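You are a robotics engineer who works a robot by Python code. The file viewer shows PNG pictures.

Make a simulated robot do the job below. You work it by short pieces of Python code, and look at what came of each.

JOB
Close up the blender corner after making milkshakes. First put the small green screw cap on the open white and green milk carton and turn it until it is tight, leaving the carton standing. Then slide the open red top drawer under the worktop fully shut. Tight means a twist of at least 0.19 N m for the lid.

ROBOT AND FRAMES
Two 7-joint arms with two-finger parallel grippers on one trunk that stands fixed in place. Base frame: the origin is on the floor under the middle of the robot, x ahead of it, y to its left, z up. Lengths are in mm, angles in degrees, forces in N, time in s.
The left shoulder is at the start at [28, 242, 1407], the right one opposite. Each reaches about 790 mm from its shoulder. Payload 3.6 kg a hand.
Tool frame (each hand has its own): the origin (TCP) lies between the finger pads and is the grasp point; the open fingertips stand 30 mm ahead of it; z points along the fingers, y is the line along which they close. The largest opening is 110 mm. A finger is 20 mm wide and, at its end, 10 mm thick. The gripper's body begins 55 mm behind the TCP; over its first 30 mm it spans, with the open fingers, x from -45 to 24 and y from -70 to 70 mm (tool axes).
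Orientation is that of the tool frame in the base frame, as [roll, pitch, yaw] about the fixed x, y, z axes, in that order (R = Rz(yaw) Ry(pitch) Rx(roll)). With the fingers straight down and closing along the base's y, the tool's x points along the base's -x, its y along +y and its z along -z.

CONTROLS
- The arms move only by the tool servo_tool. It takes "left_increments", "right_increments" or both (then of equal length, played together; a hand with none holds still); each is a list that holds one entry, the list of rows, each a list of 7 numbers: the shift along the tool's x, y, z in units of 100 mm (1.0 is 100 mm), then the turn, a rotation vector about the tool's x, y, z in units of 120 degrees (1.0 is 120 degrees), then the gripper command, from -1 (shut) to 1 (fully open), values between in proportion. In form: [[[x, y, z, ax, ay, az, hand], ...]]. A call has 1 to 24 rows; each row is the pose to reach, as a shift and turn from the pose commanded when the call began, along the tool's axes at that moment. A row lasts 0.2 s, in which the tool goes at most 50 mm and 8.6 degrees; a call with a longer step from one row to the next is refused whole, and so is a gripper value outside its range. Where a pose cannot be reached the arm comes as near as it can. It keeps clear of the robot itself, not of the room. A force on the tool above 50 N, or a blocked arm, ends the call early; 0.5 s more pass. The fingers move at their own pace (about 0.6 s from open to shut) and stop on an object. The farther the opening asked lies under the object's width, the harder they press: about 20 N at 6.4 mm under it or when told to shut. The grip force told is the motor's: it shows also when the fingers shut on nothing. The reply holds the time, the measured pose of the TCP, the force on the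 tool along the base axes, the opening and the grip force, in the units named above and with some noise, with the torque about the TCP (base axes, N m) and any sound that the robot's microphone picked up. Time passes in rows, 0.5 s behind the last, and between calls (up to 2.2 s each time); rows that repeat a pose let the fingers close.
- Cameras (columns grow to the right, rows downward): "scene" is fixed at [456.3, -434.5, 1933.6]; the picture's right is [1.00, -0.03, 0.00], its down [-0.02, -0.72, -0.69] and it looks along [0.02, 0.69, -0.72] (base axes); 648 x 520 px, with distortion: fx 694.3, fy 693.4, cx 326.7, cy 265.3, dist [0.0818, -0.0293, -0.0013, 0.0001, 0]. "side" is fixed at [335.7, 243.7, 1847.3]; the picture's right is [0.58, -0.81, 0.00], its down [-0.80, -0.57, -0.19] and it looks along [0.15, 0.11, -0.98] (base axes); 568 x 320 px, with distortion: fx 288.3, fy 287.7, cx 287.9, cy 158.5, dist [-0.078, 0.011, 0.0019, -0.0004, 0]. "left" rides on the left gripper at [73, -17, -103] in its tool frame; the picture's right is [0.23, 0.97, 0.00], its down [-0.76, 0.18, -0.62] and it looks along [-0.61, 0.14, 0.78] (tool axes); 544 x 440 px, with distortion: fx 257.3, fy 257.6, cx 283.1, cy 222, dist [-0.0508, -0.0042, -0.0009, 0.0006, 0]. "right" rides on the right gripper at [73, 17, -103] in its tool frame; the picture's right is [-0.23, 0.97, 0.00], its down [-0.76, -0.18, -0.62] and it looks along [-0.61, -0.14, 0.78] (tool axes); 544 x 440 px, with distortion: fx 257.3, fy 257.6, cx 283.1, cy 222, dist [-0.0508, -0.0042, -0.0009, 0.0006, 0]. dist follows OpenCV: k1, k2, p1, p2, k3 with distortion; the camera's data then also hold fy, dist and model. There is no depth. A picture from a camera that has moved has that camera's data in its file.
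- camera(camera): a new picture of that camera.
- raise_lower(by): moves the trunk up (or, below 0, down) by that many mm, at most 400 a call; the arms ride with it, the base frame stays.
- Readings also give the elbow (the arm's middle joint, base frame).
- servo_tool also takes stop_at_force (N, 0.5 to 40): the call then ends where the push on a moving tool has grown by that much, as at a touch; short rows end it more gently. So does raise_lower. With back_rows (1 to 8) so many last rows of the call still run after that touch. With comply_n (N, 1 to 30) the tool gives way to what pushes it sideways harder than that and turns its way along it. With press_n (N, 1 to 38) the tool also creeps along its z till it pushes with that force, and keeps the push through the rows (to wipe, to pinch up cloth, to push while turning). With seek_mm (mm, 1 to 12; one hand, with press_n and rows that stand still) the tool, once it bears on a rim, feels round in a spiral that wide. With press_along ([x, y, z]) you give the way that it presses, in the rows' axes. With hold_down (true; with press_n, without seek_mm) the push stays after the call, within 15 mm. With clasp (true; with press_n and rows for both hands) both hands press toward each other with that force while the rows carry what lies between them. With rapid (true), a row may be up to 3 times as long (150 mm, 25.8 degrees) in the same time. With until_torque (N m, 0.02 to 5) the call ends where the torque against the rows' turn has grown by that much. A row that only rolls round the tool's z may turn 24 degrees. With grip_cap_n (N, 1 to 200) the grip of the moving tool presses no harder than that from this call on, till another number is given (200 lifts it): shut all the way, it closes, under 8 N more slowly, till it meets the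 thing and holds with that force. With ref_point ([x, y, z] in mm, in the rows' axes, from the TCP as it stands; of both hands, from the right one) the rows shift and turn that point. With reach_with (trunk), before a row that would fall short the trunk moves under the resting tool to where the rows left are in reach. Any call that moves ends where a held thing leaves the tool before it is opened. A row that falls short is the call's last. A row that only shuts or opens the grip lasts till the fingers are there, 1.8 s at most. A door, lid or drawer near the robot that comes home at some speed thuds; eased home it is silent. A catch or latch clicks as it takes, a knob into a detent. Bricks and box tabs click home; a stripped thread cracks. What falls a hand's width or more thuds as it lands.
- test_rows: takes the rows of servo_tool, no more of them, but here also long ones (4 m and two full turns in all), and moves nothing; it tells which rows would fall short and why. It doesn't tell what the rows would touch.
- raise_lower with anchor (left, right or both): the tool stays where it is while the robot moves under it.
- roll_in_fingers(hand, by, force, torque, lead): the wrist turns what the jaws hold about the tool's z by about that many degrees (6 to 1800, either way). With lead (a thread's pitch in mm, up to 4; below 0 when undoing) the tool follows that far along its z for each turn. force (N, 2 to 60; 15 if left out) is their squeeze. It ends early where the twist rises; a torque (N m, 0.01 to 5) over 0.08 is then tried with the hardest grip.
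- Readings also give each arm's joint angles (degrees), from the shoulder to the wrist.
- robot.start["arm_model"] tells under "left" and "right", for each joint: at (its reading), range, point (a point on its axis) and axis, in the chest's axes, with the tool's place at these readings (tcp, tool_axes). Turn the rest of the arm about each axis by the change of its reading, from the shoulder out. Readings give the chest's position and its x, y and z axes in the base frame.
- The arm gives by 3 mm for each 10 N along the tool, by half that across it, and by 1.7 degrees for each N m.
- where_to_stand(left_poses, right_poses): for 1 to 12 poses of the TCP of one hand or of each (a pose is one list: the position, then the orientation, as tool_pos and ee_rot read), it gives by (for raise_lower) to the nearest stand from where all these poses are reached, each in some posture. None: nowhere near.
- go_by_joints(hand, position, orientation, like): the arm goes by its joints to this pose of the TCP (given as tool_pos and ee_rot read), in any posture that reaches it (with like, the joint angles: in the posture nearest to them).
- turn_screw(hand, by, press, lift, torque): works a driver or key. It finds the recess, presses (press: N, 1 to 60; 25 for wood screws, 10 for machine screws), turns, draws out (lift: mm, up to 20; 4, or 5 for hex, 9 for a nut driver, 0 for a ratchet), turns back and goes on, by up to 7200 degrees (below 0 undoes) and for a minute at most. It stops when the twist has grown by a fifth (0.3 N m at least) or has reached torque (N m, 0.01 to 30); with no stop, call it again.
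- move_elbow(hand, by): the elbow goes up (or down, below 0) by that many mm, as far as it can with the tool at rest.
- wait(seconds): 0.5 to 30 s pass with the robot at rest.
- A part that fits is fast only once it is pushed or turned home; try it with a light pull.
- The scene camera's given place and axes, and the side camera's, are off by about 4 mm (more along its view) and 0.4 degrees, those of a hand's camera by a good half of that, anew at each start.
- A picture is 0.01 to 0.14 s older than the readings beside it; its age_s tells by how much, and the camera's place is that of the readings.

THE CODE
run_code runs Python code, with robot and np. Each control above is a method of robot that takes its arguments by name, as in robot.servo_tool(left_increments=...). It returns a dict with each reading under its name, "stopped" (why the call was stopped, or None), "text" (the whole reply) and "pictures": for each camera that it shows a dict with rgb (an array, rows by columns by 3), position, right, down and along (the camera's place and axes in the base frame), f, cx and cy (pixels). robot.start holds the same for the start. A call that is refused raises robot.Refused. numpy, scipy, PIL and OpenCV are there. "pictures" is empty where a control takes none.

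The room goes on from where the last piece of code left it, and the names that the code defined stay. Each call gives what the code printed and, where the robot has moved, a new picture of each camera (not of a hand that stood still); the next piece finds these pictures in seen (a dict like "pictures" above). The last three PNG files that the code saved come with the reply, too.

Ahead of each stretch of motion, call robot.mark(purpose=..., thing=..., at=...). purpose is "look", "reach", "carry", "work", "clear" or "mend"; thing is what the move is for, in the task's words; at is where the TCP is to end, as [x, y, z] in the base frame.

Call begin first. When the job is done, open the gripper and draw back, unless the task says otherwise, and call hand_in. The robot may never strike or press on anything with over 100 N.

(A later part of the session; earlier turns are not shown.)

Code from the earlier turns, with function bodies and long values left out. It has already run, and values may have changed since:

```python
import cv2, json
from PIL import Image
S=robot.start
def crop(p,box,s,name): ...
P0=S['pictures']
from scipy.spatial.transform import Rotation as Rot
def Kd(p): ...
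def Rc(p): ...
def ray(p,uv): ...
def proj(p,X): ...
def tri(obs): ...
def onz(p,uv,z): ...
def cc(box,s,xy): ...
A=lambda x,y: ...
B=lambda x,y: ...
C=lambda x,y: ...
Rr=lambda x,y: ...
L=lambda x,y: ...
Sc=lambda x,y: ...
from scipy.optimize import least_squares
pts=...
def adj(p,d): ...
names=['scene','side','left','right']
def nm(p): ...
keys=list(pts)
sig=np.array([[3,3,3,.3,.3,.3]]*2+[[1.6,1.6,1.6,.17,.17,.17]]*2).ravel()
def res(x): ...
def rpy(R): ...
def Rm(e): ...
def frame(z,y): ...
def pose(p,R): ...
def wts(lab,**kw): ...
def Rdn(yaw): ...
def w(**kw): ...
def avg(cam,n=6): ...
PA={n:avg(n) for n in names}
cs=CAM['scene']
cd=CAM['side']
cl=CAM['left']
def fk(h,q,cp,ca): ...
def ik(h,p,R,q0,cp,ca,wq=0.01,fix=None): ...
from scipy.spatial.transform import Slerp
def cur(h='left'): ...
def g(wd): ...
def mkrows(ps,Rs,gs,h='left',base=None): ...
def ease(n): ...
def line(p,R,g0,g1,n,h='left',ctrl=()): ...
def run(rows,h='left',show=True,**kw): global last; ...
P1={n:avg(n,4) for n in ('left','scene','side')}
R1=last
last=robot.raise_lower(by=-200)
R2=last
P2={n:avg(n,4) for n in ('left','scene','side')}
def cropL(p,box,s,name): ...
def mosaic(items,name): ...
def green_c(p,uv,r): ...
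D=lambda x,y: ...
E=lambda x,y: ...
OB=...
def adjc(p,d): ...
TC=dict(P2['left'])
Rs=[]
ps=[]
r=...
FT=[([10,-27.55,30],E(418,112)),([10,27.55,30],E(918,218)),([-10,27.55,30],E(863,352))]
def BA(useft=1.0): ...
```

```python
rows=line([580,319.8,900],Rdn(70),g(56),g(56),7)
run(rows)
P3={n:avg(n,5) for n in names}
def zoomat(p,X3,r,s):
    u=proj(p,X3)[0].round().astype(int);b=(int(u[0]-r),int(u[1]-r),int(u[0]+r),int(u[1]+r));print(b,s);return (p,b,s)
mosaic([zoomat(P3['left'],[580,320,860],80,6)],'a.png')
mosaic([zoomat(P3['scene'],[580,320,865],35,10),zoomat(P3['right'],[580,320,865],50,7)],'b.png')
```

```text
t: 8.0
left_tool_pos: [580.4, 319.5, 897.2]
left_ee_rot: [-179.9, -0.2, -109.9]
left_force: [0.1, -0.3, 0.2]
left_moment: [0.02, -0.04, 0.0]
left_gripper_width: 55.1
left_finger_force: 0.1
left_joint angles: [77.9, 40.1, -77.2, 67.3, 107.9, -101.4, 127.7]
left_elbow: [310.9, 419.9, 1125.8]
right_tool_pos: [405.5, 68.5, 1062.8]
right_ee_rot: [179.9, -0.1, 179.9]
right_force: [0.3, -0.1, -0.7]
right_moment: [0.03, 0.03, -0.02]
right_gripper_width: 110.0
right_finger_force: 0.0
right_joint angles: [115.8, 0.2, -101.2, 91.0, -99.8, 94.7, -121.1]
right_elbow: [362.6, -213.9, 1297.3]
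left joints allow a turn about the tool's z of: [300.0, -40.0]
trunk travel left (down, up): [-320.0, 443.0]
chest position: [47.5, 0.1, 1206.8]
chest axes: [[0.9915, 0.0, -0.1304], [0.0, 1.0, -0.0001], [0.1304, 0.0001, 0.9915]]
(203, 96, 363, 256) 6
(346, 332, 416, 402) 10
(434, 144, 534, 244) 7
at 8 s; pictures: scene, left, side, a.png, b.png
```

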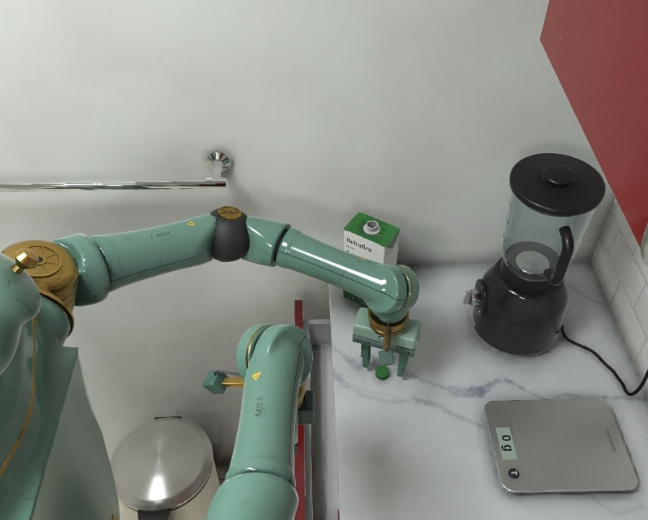

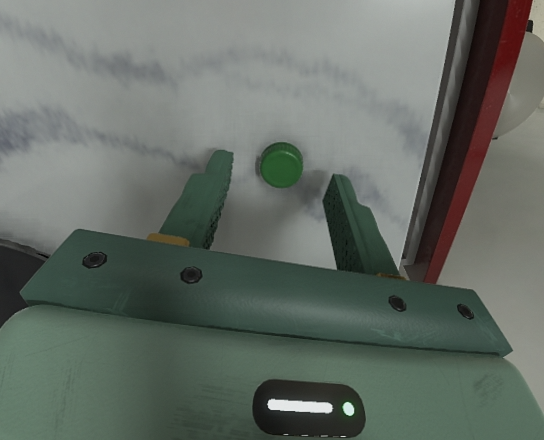

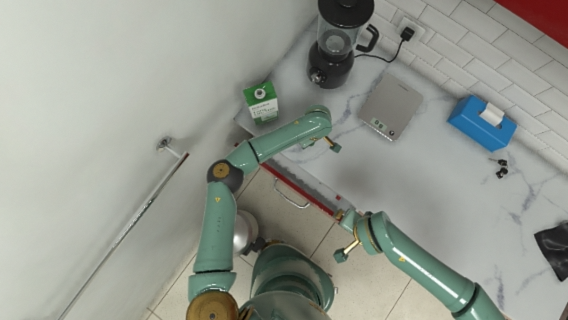

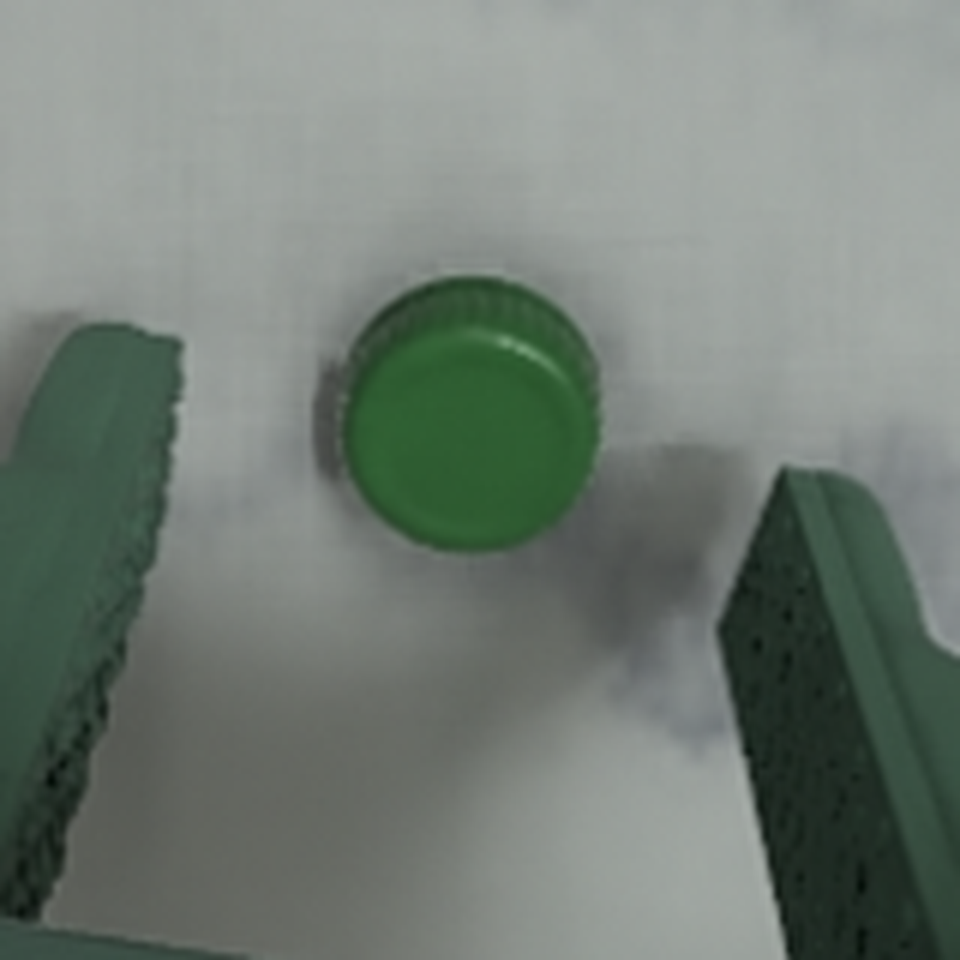

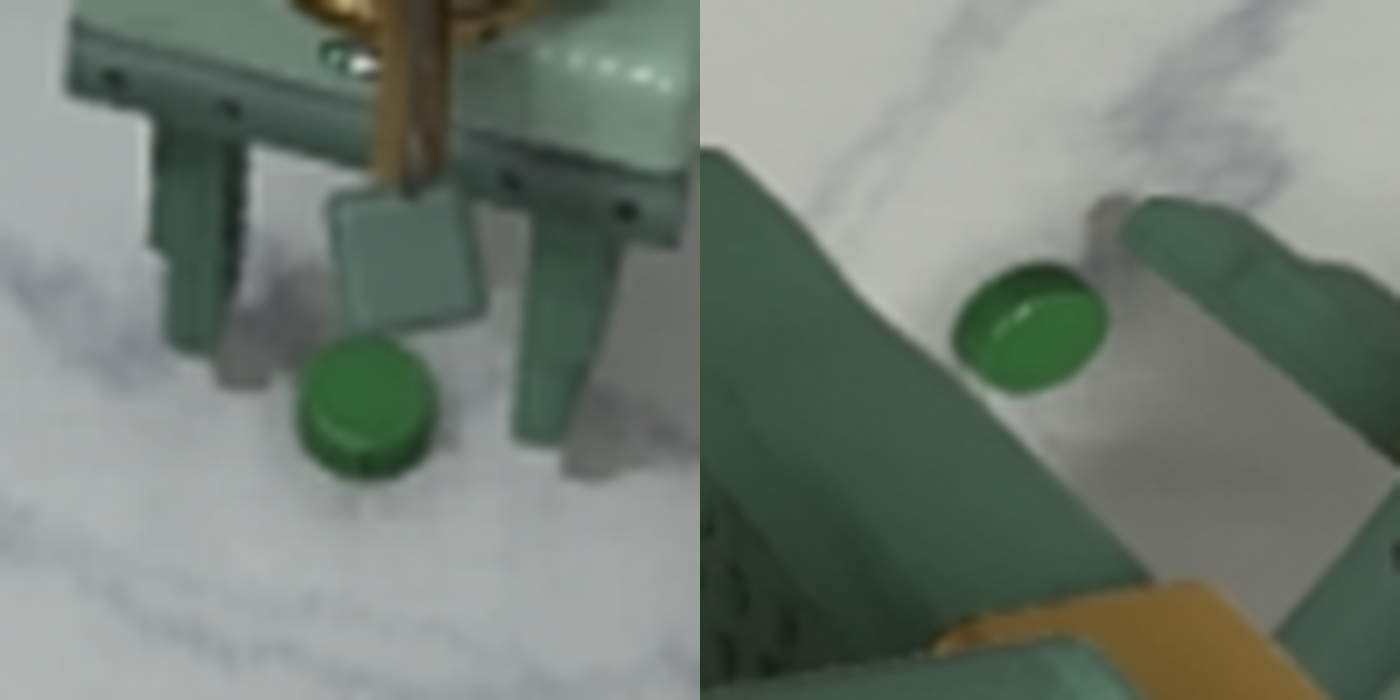

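```python
TC['position']=np.array([73.,-17.1,-103.]);
TC['right']=np.array([.2283,.9736,0]);TC['along']=np.array([-.6060,.1421,.7827]);TC['down']=np.cross(TC['along'],TC['right'])
def toolfromcam(p):
    R=Rc(p)@Rc(TC).T;R=Rot.from_matrix(R).as_matrix();return p['position']-R@TC['position'],R
for p in(P0['left'],PA['left'],P1['left'],P2['left'],P3['left'],seen['left'],robot.camera(camera='left')['pictures']['left'],robot.camera(camera='left')['pictures']['left']):
    t,R=toolfromcam(p);print(t.round(1),rpy(R).round(2))
P3={n:avg(n,8) for n in names}
t3,R3=toolfromcam(P3['left']);print(t3,rpy(R3))
OB.append(('cap','left',P3['left'],green_c(P3['left'],(281,165),32),.3))
OB.append(('cap','right',P3['right'],cc((434,144),7,(330,328)),.4))
BA(0);DC,X=BA()
def cam(n,p):return adjc(p,DC[n])
def overlay(p,box,s,curves):
    im=np.array(cropL(p,box,s,None))
    for c in curves:
        u=(proj(p,c)-box[:2]+.5)*s-.5
        for q in u: cv2.circle(im,(int(round(q[0])),int(round(q[1]))),1,(255,0,0),-1)
    return im
def circ(c,r,R=np.eye(3),n=48):
    a=np.linspace(0,2*np.pi,n,endpoint=False);return np.array(c)+np.c_[r*np.cos(a),r*np.sin(a),0*a]@R.T
def fingers(t,R,wd):
    o=[]
    for sgn in(-1,1):
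        y=sgn*wd/2
        o+=[[x,y,30] for x in np.linspace(-10,10,11)]+[[10,y,z] for z in np.linspace(10,30,11)]+[[10,y+sgn*d,30] for d in np.linspace(0,10,6)]
    return t+np.array(o)@R.T
def savecat(ims,name):
    H=max(i.shape[0] for i in ims);Image.fromarray(np.hstack([np.pad(i,((0,H-i.shape[0]),(0,0),(0,0))) for i in ims])).save(name)
c=X['cap'];cv=[circ(c+[0,0,5.5],13),circ(c-[0,0,5.5],13),fingers(t3,R3,55.1)]
savecat([overlay(cam('left',P3['left']),(203,96,363,256),6,cv)],'a.png')
savecat([overlay(cam('scene',P3['scene']),(346,332,416,402),10,cv),overlay(cam('right',P3['right']),(434,144,534,244),7,cv)],'b.png')
```

```text
[ 378.9  427.  1187.2] [-1.7995e+02 -4.0000e-02 -1.7997e+02]
[ 378.9  427.  1187.2] [-1.7995e+02 -4.0000e-02 -1.7997e+02]
[ 574.4  319.  1232.6] [-1.7977e+02 -5.0000e-02 -1.1010e+02]
[ 574.6  319.1 1033.5] [-1.799e+02 -1.400e-01 -1.100e+02]
[580.  318.9 897.9] [-1.7988e+02 -8.0000e-02 -1.1002e+02]
[580.  318.9 897.9] [-1.7988e+02 -8.0000e-02 -1.1002e+02]
[580.  318.9 897.9] [-1.7988e+02 -8.0000e-02 -1.1002e+02]
[580.  318.9 897.9] [-1.7988e+02 -8.0000e-02 -1.1002e+02]
[579.9715981  318.93806082 897.86500869] [-1.79884932e+02 -7.92372004e-02 -1.10021004e+02]
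[[-0.28 -0.31 -0.2   0.26 -0.    0.52]
 [-0.02  1.1  -1.52 -0.36  0.04 -0.01]
 [ 0.85  3.72  1.51 -0.04  0.13  0.52]
 [-0.54  0.27  0.92  0.17  0.06 -0.06]] 0.6678499234952909
{'bfl': array([516.9, 516.9, 852. ]), 'bfr': array([586.3, 467. , 853.4]), 'cap': array([580. , 320. , 854.6]), 'd1': array([413. ,   3.7, 807. ]), 'd2': array([428.6,   3. , 808.5]), 'd3': array([413.5, 548.5, 808.2]), 'd4': array([429.7, 549.8, 806.6]), 'd5': array([413.4, 549.2, 668.3]), 'hL': array([412.6, 355. , 734.4]), 'hR': array([411.5, 195.3, 737.8]), 'neck': array([ 567.5,  514.6, 1054.8]), 'red': array([485.7, 115.5, 712.8]), 'tbl': array([ 547.1,  561.6, 1043.9]), 'tbr': array([ 620.1,  512.3, 1042.8]), 'tfl': array([ 516. ,  516.8, 1042.7]), 'tfr': array([ 587.1,  465.1, 1043.6])}
[[-0.18  0.26  0.71  0.16 -0.01  0.5 ]
 [ 0.31  1.9   0.02 -0.38  0.04 -0.04]
 [ 0.53  0.84  3.99 -0.08  0.15  0.49]
 [-1.11 -1.11  3.55  0.22  0.03 -0.11]] 0.742648857305643
{'bfl': array([516.9, 516.9, 847.5]), 'bfr': array([586.5, 466.9, 849.1]), 'cap': array([580.2, 319.5, 850.6]), 'd1': array([413.2,   2.4, 802.1]), 'd2': array([428.8,   1.7, 803.7]), 'd3': array([413.3, 548.3, 803.9]), 'd4': array([429.5, 549.7, 802.3]), 'd5': array([413.2, 549.1, 663.5]), 'hL': array([412.4, 354.6, 729.8]), 'hR': array([411.5, 194.6, 733. ]), 'neck': array([ 567.7,  514.7, 1050.7]), 'red': array([486. , 114.4, 707.8]), 'tbl': array([ 547.2,  561.7, 1039.7]), 'tbr': array([ 620.4,  512.4, 1038.7]), 'tfl': array([ 516.1,  516.8, 1038.5]), 'tfr': array([ 587.2,  464.9, 1039.7])}
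at 8 s; pictures: a.png, b.png
```

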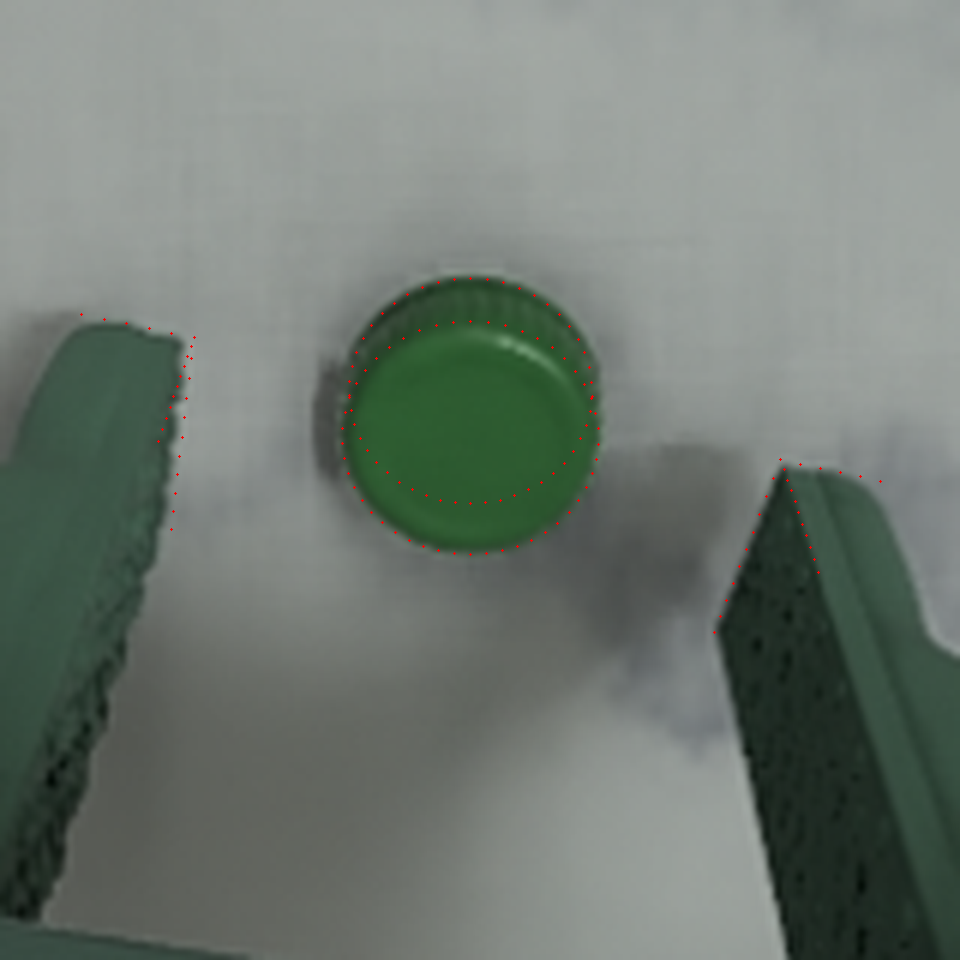

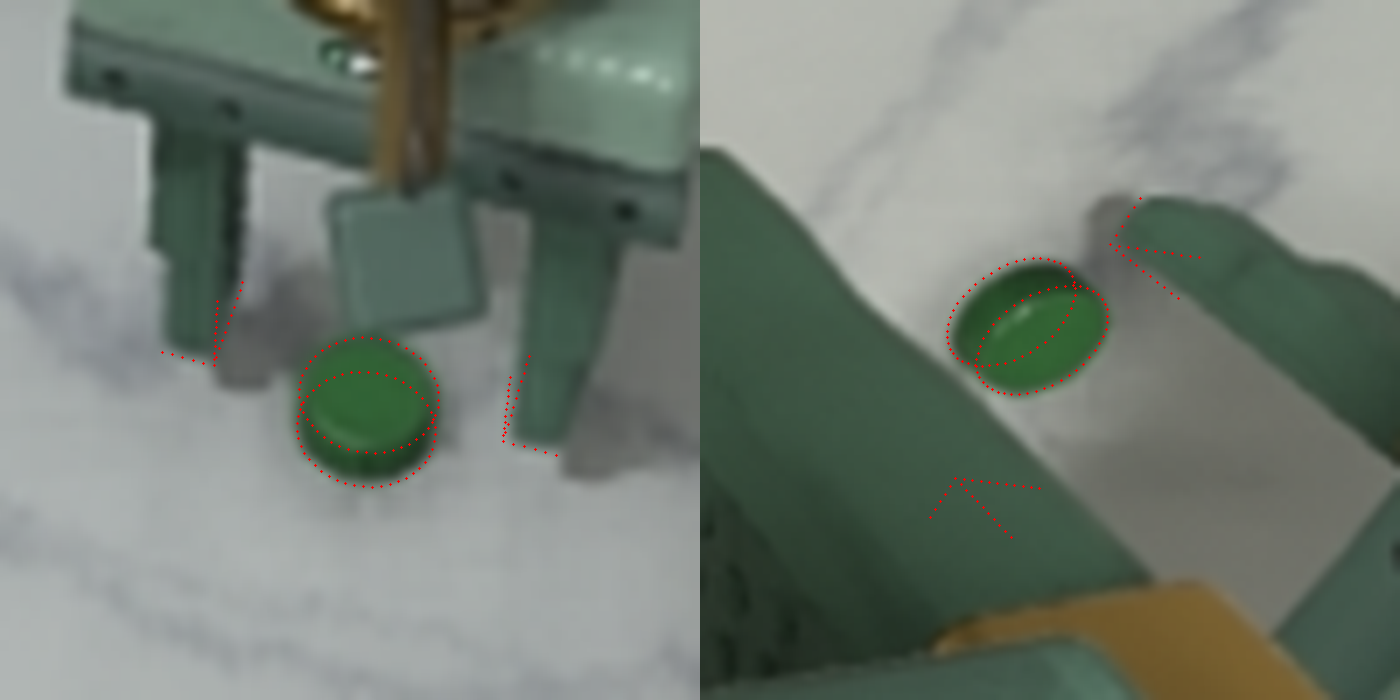

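```python
base=((np.array(last['left_tool_pos'])+t3)/2,Rdn(70))
zs=[894,890,886,883.5,882,881,880,879,878,877,876,875,874.3]
rows=mkrows([[580.1,319.7,z] for z in zs],[Rdn(70)]*len(zs),[g(50),g(45)]+[g(40)]*(len(zs)-2),base=base)
run(rows,stop_at_force=2.0)
```

```text
t: 10.6
left_tool_pos: [581.5, 321.2, 880.0]
left_ee_rot: [-179.9, -0.2, -110.0]
left_force: [-0.9, -0.5, 0.2]
left_moment: [-0.02, 0.0, -0.01]
left_gripper_width: 39.8
left_finger_force: 0.0
left_joint angles: [76.2, 39.0, -77.1, 65.1, 106.0, -99.1, 125.5]
left_elbow: [311.9, 413.7, 1115.9]
right_tool_pos: [405.5, 68.5, 1062.7]
right_ee_rot: [180.0, -0.1, 179.9]
right_force: [-0.4, 0.0, 0.3]
right_moment: [0.01, 0.01, 0.01]
right_gripper_width: 110.0
right_finger_force: 0.0
right_joint angles: [115.8, 0.2, -101.2, 91.0, -99.8, 94.6, -121.1]
right_elbow: [362.6, -213.9, 1297.3]
left joints allow a turn about the tool's z of: [300.0, -50.0]
trunk travel left (down, up): [-320.0, 443.0]
chest position: [47.5, 0.1, 1206.8]
chest axes: [[0.9915, -0.0001, -0.1304], [0.0001, 1.0, -0.0002], [0.1304, 0.0002, 0.9915]]
stopped in row 11 (left hand): the force on the tool changed by as much as was asked; the commanded pose now lies on the row's line, as far along as the tool got
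at 11 s; pictures: scene, left, side
```

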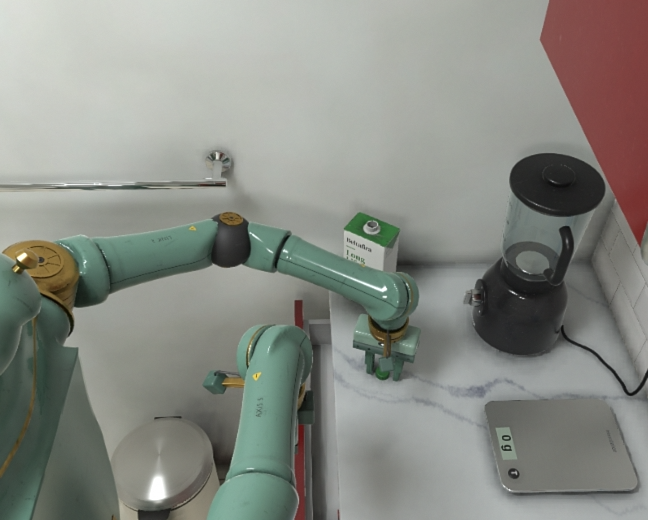

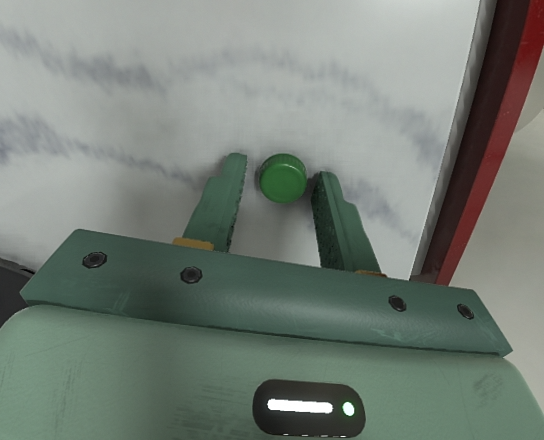

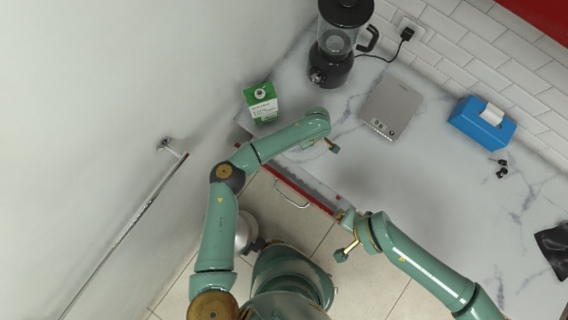

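```python
P4={n:avg(n,6) for n in ('left','scene')}
t4,R4=toolfromcam(P4['left']);print(t4)
OB.append(('cap','left',P4['left'],green_c(P4['left'],(283,178),30),.4));print(OB[-1][3])
FT=[([10,-28.4,30],E(418,112)),([10,28.4,30],E(918,218)),([-10,28.4,30],E(863,352))]
DC,X=BA()
tc=cam('left',TC)
o,v=ray(tc,OB[-1][3]);ct=o+v*(25-o[2])/v[2];print('cap in tool',ct)
cv=[circ(ct+[0,0,5.3],12.7),circ(ct-[0,0,5.3],12.7),fingers(np.zeros(3),np.eye(3),41.3)]
tc['rgb']=P4['left']['rgb']
savecat([overlay(tc,(213,120,353,240),8,cv)],'a.png')
```

```text
[581.76698842 319.76099732 881.62001553]
(282.59106732784664, 178.86987803875635)
[[-0.22  0.06  0.62  0.21 -0.01  0.49]
 [ 0.03  1.64 -0.99 -0.36  0.05 -0.05]
 [ 0.88  0.8   1.88 -0.25  0.11  0.48]
 [-1.02 -0.3   1.84  0.17  0.04 -0.09]] 0.892079443621113
{'bfl': array([516.9, 516.9, 849.7]), 'bfr': array([586.4, 466.9, 851.2]), 'cap': array([580.1, 319.6, 852.9]), 'd1': array([413.1,   2.7, 804.4]), 'd2': array([428.7,   2. , 806. ]), 'd3': array([413.3, 548.3, 806.2]), 'd4': array([429.6, 549.5, 804.6]), 'd5': array([413.5, 549. , 666.1]), 'hL': array([412.6, 354.6, 732.2]), 'hR': array([411.7, 194.7, 735.3]), 'neck': array([ 567.5,  514.6, 1052.6]), 'red': array([486. , 114.7, 710.4]), 'tbl': array([ 547.1,  561.9, 1041.5]), 'tbr': array([ 620.3,  512.4, 1040.6]), 'tfl': array([ 516. ,  517.1, 1040.1]), 'tfr': array([ 587.1,  464.9, 1041.5])}
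cap in tool [ 2.29934444  0.57430158 25.        ]
at 11 s; pictures: a.png
```

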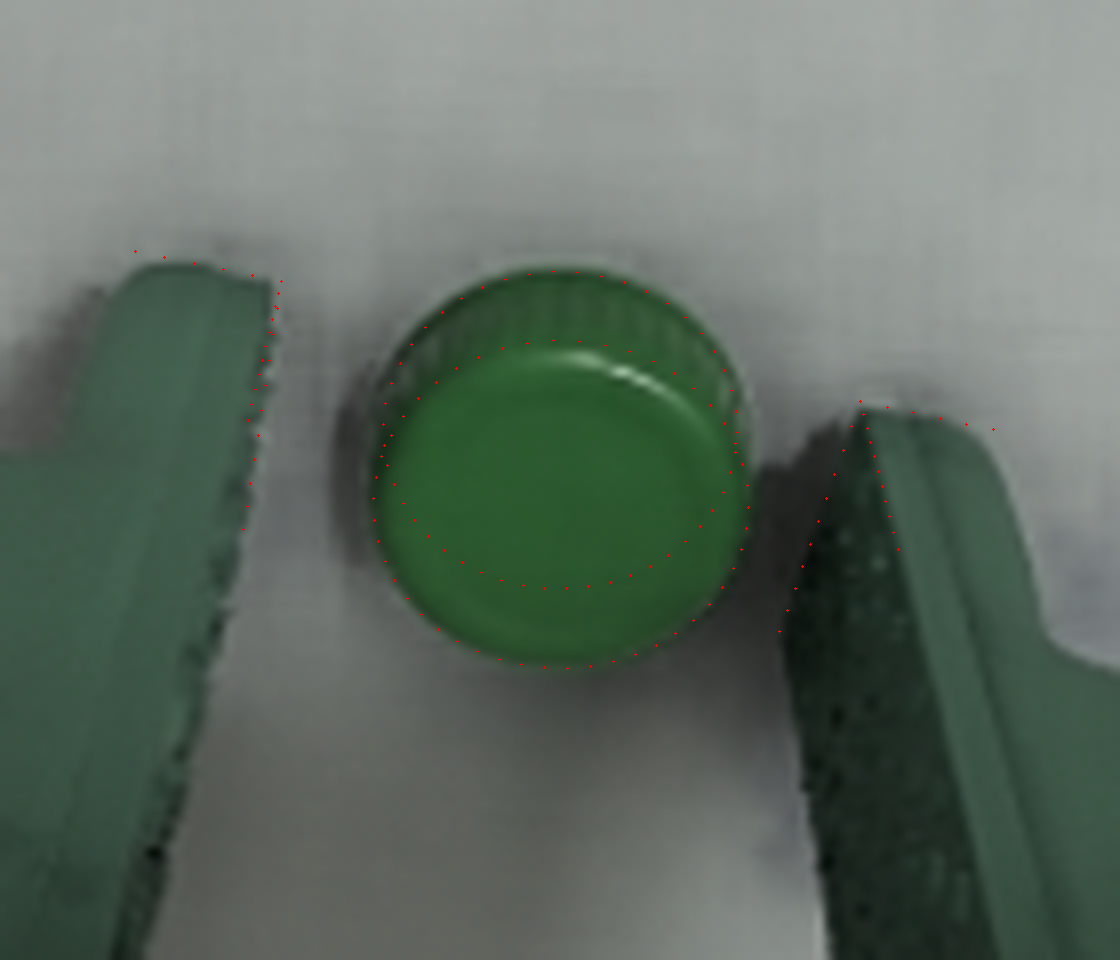

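```python
d=[.019,.007,-.007,0,0,0]
run([d+[g(36)],d+[g(32)],d+[g(28)],d+[-1],d+[-1]])
P5={n:avg(n,6) for n in ('left',)}
uv=green_c(P5['left'],(281,181),30);print(uv)
tc['rgb']=P5['left']['rgb']
ct=np.array([0,0,26.2])
cv=[circ(ct+[0,0,5.3],13),circ(ct-[0,0,5.3],13),fingers(np.zeros(3),np.eye(3),26)]
savecat([overlay(tc,(213,120,353,240),8,cv)],'a.png')
```

```text
t: 12.5
left_tool_pos: [578.0, 318.4, 881.2]
left_ee_rot: [179.8, 0.2, -110.0]
left_force: [0.7, -0.1, 0.1]
left_mean force: [-0.08, -0.08, -0.03]
left_moment: [-0.04, -0.03, 0.0]
left_gripper_width: 26.2
left_finger_force: 20.4
left_joint angles: [76.3, 39.3, -77.4, 66.4, 105.9, -99.5, 126.8]
left_elbow: [311.3, 416.8, 1119.8]
right_tool_pos: [405.6, 68.6, 1062.6]
right_ee_rot: [179.9, -0.1, 179.9]
right_force: [0.1, 0.5, 1.1]
right_mean force: [0.12, 0.1, -0.09]
right_moment: [0.0, -0.01, -0.02]
right_gripper_width: 110.0
right_finger_force: 0.2
right_joint angles: [115.8, 0.2, -101.2, 91.0, -99.8, 94.6, -121.1]
right_elbow: [362.6, -213.9, 1297.3]
left joints allow a turn about the tool's z of: [300.0, -50.0]
trunk travel left (down, up): [-320.0, 443.0]
chest position: [46.9, -0.1, 1206.4]
chest axes: [[0.9914, 0.0, -0.1305], [0.0, 1.0, -0.0002], [0.1305, 0.0002, 0.9914]]
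(284.61507400297705, 184.48289552109495)
at 13 s; pictures: scene, left, side, a.png
```

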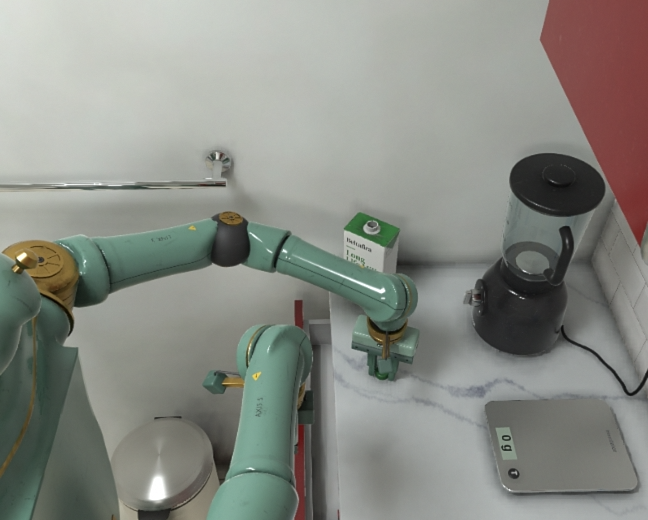

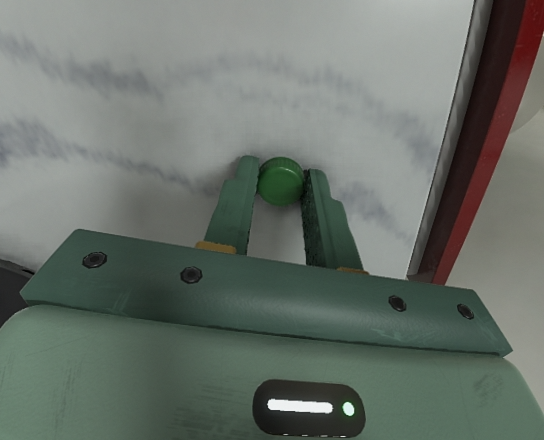

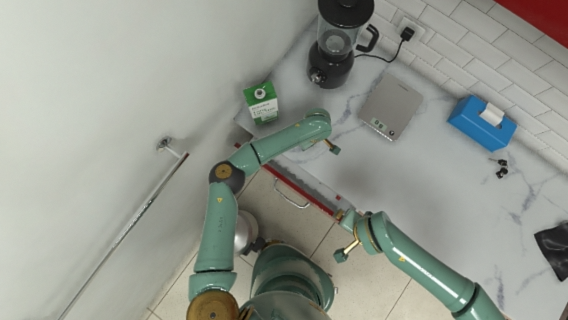

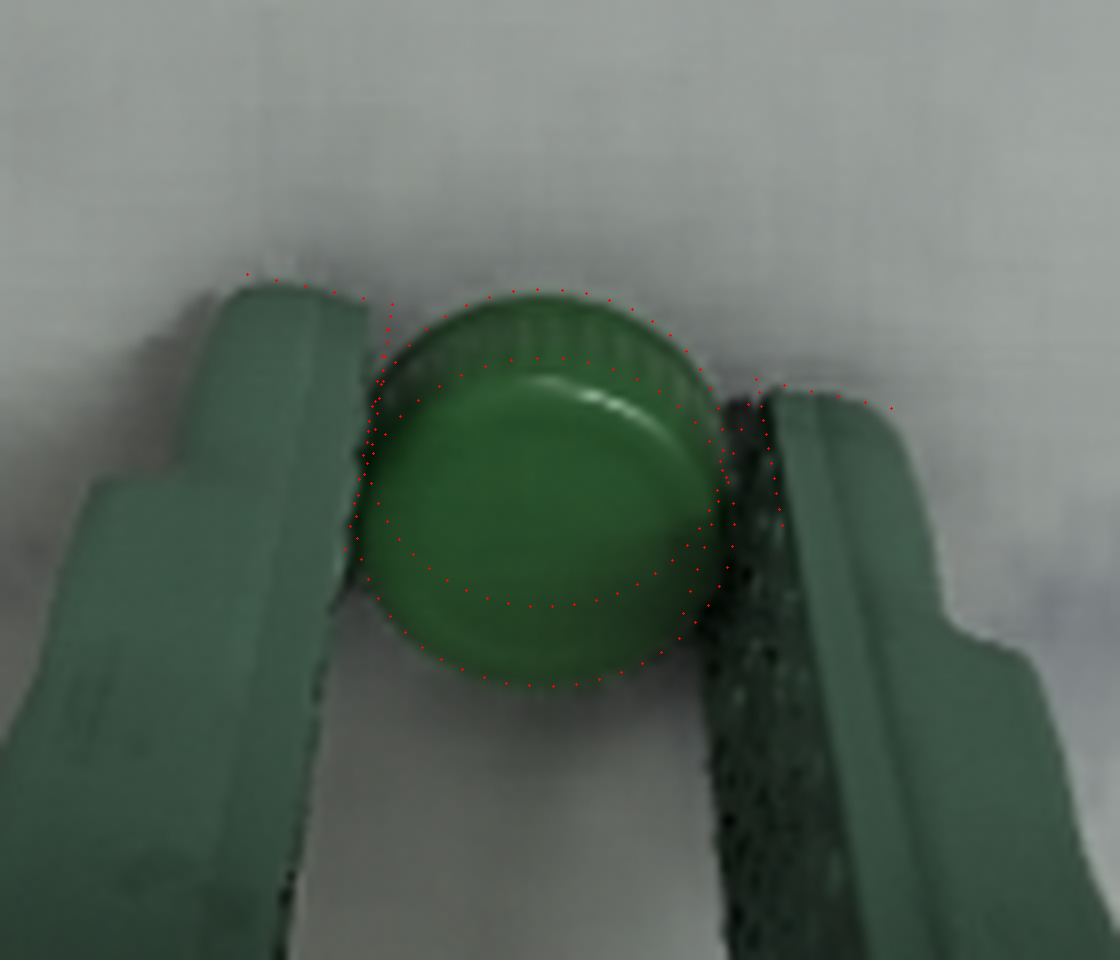

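```python
def cur(h='left'):
    return np.array(last[h+'_tool_pos'],float),Rm(last[h+'_ee_rot'])
def path(p0,R0,p,R,g0,g1,n,ctrl=()):
    s=ease(n);cps=[np.array(c,float) for c in [p0]+list(ctrl)+[p]]
    def bez(t):
        c=list(cps)
        while len(c)>1:c=[(1-t)*a+t*b for a,b in zip(c,c[1:])]
        return c[0]
    sl=Slerp([0,1],Rot.from_matrix([R0,R]))
    return [bez(t) for t in s],list(sl(np.clip(s,0,1)).as_matrix()),[g0+(g1-g0)*t for t in s]
def segd(a,b,c,d):
    u=np.linspace(0,1,40)[:,None];A_=a+(b-a)*u;B_=c+(d-c)*np.linspace(0,1,120)[:,None]
    return np.linalg.norm(A_[:,None]-B_[None],axis=2).min()
RAIL=(np.array([-400,528,1148.]),np.array([305,528,1148.]))
def sim(ps,Rs,h='left'):
    q=last[h+'_joint angles'];cp=np.array(last['chest position']);ca=np.array(last['chest axes'])
    for p,R in zip(ps,Rs):
        q,e=ik(h,np.array(p),R,q,cp,ca);P=fk(h,q,cp,ca)[2]
        print(np.round(p),q.round(),round(e,1),'elbow',P[3].round(),'wrist',P[5].round(),'rail',round(min(segd(P[1],P[3],*RAIL),segd(P[3],P[5],*RAIL))))
base=(np.array([579.6,319.2,881.3]),Rdn(70))
ps,Rs,gs=path(base[0],base[1],[567.5,514.6,1118],Rdn(100),-1,-1,16,ctrl=[[579.6,319.2,1060],[574,380,1135]])
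sim(ps,Rs)
rows=mkrows(ps,Rs,gs,base=base)
print(robot.test_rows(left_increments=[rows])['text'])
```

```text
[580. 319. 897.] [  78.   40.  -77.   67.  108. -101.  128.] 0.0 elbow [ 311.  420. 1123.] wrist [ 580.  319. 1087.] rail 111
[580. 320. 918.] [  80.   41.  -77.   69.  110. -104.  132.] 0.0 elbow [ 311.  424. 1134.] wrist [ 580.  320. 1108.] rail 105
[579. 322. 944.] [  83.   42.  -78.   70.  113. -107.  135.] 0.0 elbow [ 311.  429. 1147.] wrist [ 579.  322. 1134.] rail 99
[579. 326. 972.] [  86.   43.  -78.   71.  117. -111.  139.] 0.0 elbow [ 310.  433. 1161.] wrist [ 579.  326. 1162.] rail 96
[ 579.  332. 1000.] [  89.   44.  -79.   72.  121. -115.  143.] 0.0 elbow [ 309.  437. 1175.] wrist [ 579.  332. 1190.] rail 95
[ 578.  340. 1027.] [  93.   45.  -79.   71.  124. -118.  146.] 0.0 elbow [ 308.  440. 1190.] wrist [ 578.  340. 1217.] rail 97
[ 577.  352. 1052.] [  96.   46.  -80.   70.  128. -121.  149.] 0.0 elbow [ 305.  444. 1203.] wrist [ 577.  352. 1242.] rail 101
[ 576.  366. 1073.] [  99.   46.  -81.   69.  131. -124.  151.] 0.0 elbow [ 302.  447. 1214.] wrist [ 576.  366. 1263.] rail 105
[ 575.  384. 1090.] [ 101.   47.  -81.   67.  133. -127.  152.] 0.0 elbow [ 299.  450. 1223.] wrist [ 575.  384. 1280.] rail 108
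[ 574.  403. 1103.] [ 103.   48.  -81.   64.  134. -129.  152.] 0.0 elbow [ 296.  453. 1230.] wrist [ 574.  403. 1293.] rail 111
[ 572.  424. 1112.] [ 104.   48.  -81.   61.  135. -131.  152.] 0.0 elbow [ 293.  456. 1235.] wrist [ 572.  424. 1302.] rail 113
[ 571.  446. 1118.] [ 105.   49.  -81.   57.  135. -132.  151.] 0.0 elbow [ 291.  457. 1237.] wrist [ 571.  446. 1308.] rail 114
[ 570.  467. 1120.] [ 105.   49.  -81.   53.  134. -132.  149.] 0.0 elbow [ 290.  458. 1239.] wrist [ 570.  467. 1310.] rail 114
[ 569.  487. 1120.] [ 105.   49.  -81.   49.  133. -133.  147.] 0.0 elbow [ 290.  458. 1239.] wrist [ 569.  487. 1310.] rail 115
[ 568.  503. 1119.] [ 105.   49.  -80.   46.  131. -132.  144.] 0.0 elbow [ 291.  457. 1240.] wrist [ 568.  503. 1309.] rail 116
[ 568.  515. 1118.] [ 105.   48.  -80.   42.  130. -132.  142.] 0.0 elbow [ 293.  455. 1240.] wrist [ 568.  515. 1308.] rail 117
every row is in reach
at 13 s; pictures: scene, side
```

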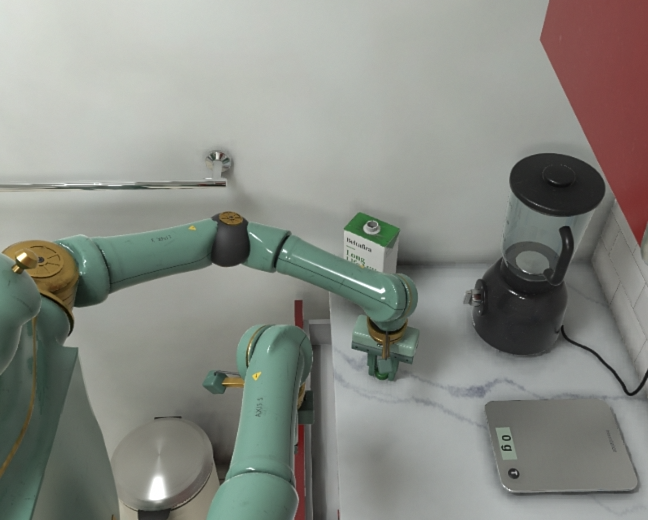

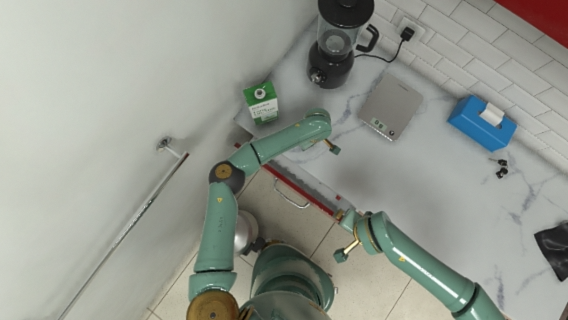

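```python
ps,Rs,gs=path(base[0],base[1],[567.5,514.6,1118],Rdn(110),-1,-1,16,ctrl=[[579.6,319.2,1060],[574,380,1135]])
rows=mkrows(ps,Rs,gs,base=base)
robot.mark(purpose="carry",thing="small green screw cap onto the milk carton",at=[567.5,514.6,1078])
run(rows)
P6={n:avg(n,6) for n in names}
t6,R6=toolfromcam(P6['left']);print(t6,rpy(R6))
tc['rgb']=P6['left']['rgb']
nt=R6.T@(np.array([567.5,514.6,1054])-t6);print(nt)
cv=[circ(ct+[0,0,5.3],13),circ(ct-[0,0,5.3],13),circ(nt,11.3),circ(nt+[0,0,11],17.5)]
savecat([overlay(tc,(213,100,353,230),8,cv)],'a.png')
crop(P6['scene'],(335,170,415,260),10,'b.png')
```

```text
t: 16.2
left_tool_pos: [567.3, 515.2, 1117.4]
left_ee_rot: [179.7, 0.2, -70.1]
left_force: [-0.7, 0.0, 0.0]
left_moment: [0.02, 0.01, 0.01]
left_gripper_width: 26.2
left_finger_force: 20.1
left_joint angles: [105.9, 48.8, -81.9, 43.4, 131.0, -131.2, 151.7]
left_elbow: [289.4, 456.4, 1243.3]
right_tool_pos: [405.6, 68.5, 1062.6]
right_ee_rot: [179.9, -0.1, 179.9]
right_force: [0.6, 1.3, -0.1]
right_moment: [0.01, -0.02, 0.01]
right_gripper_width: 110.0
right_finger_force: 0.2
right_joint angles: [115.8, 0.2, -101.2, 91.0, -99.8, 94.6, -121.1]
right_elbow: [362.6, -213.9, 1297.3]
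left joints allow a turn about the tool's z of: [340.0, -20.0]
trunk travel left (down, up): [-320.0, 443.0]
chest position: [46.9, -0.1, 1206.4]
chest axes: [[0.9914, 0.0, -0.1305], [0.0, 1.0, -0.0001], [0.1305, 0.0001, 0.9914]]
[ 566.31236947  514.82784971 1116.50978988] [ 1.79769186e+02  1.09787075e-01 -7.01875565e+01]
[ 0.73667749 -1.29190766 62.50379584]
at 16 s; pictures: scene, left, side, a.png, b.png
```

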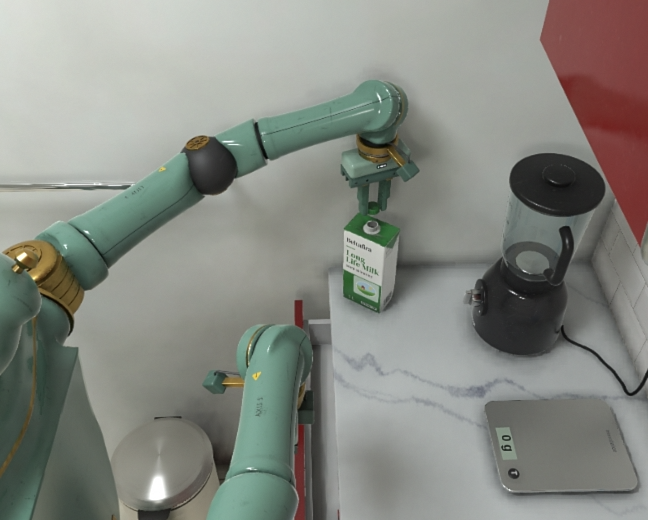

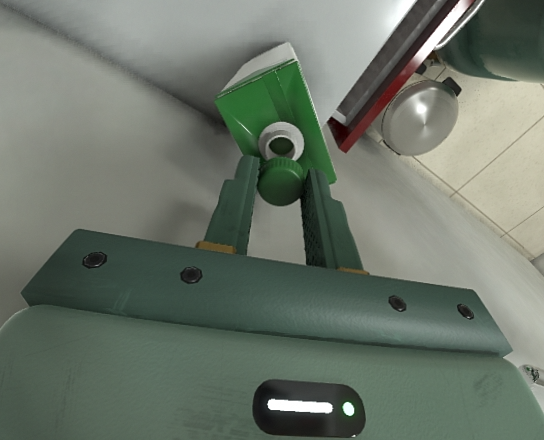

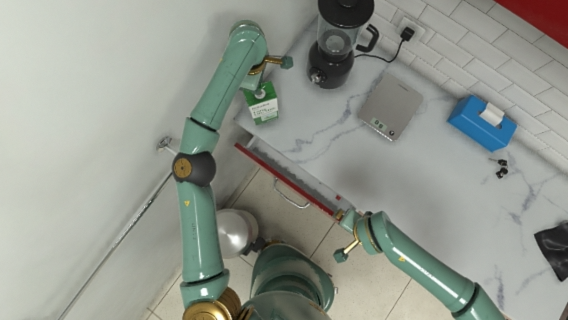

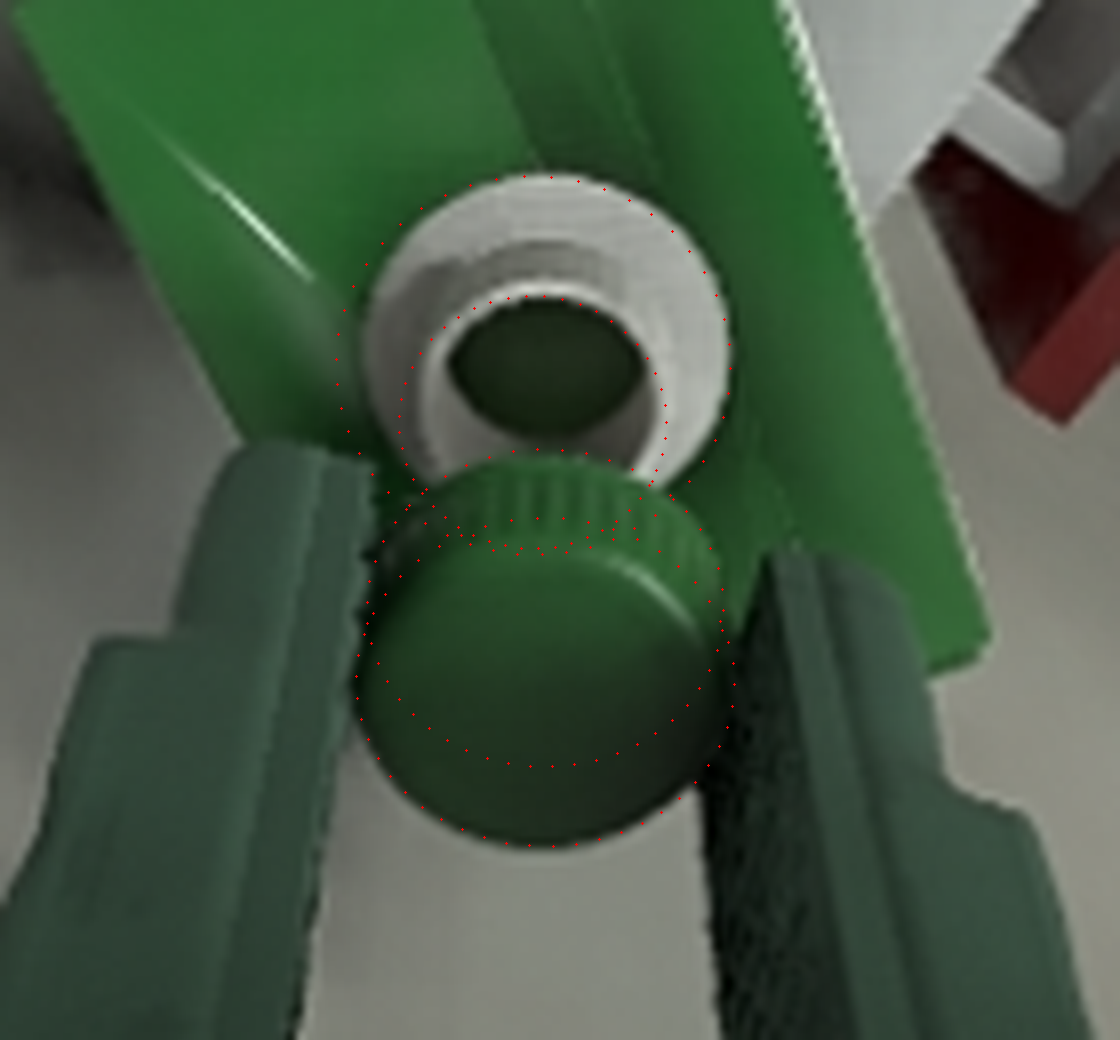

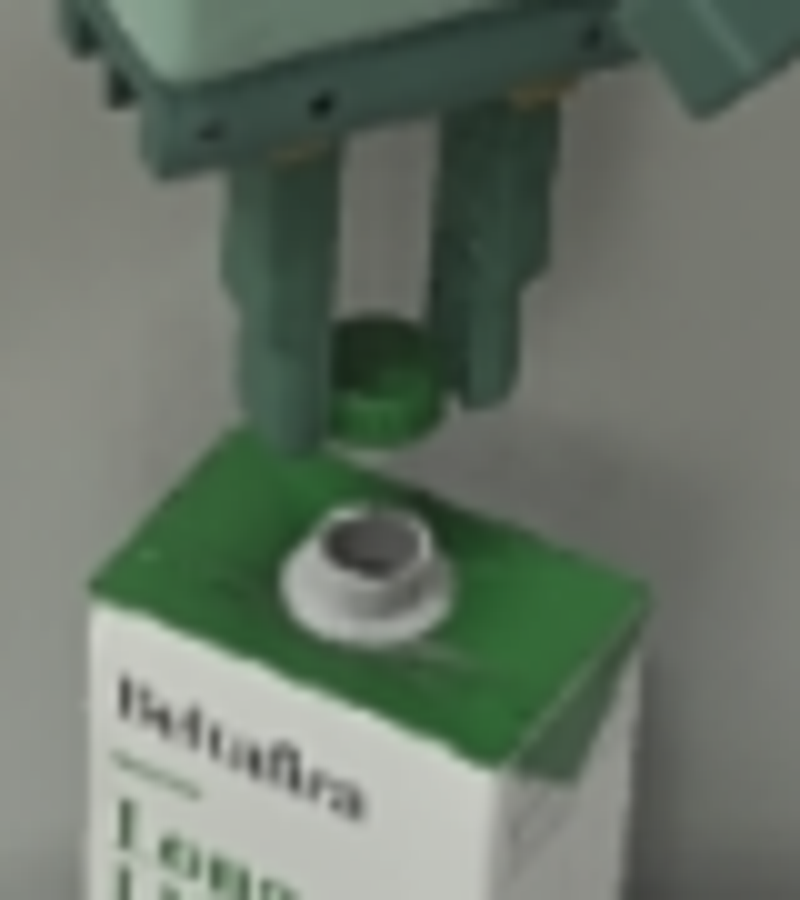

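```python
tm=(t6+np.array(last['left_tool_pos']))/2;Rt=Rm([179.8,0.1,-70.1])
sc=cam('scene',P6['scene']);sct=dict(sc);sct['position']=Rt.T@(sc['position']-tm)
for k in('right','down','along'):sct[k]=Rt.T@sc[k]
F=lambda x,y:np.array(cc((335,170),10,(x,y)));G=lambda x,y:np.array(cc((213,100),8,(x,y)))
off=proj(sct,ct)[0]-F(382,380);print(off)
nt,e=tri([(tc,G(544,404)),(sct,F(372,544)+off)]);print(nt,e,tm+Rt@nt)
ft,e=tri([(tc,G(546,358)),(sct,F(368,584)+off)]);print(ft,e)
cv=[circ(ct+[0,0,5.3],13),circ(ct-[0,0,5.3],13),circ(nt,10.7),circ(nt,9.3),circ(nt+[0,0,11],16.7),fingers(np.zeros(3),np.eye(3),28.5)]
savecat([overlay(tc,(233,110,333,210),8,cv),overlay(sct,(345,190,400,240),14,cv)],'a.png')
lc=cam('left',P6['left'])
print('wall',[onz(lc,u,850) for u in((20,17),(100,57),(180,100))])
```

```text
[-0.80717813  0.92201089]
[ 0.9 -0.1 66.5] [[0.3, 0.6], [0.2, 0.1]] [ 566.94878071  514.23182667 1050.45348151]
[ 0.9  0.1 76.7] [[0.4, 0.7], [0.3, 0.2]]
wall [array([883.7, 603.7, 850. ]), array([779.3, 600.6, 850. ]), array([673.4, 597.8, 850. ])]
at 16 s; pictures: a.png
```

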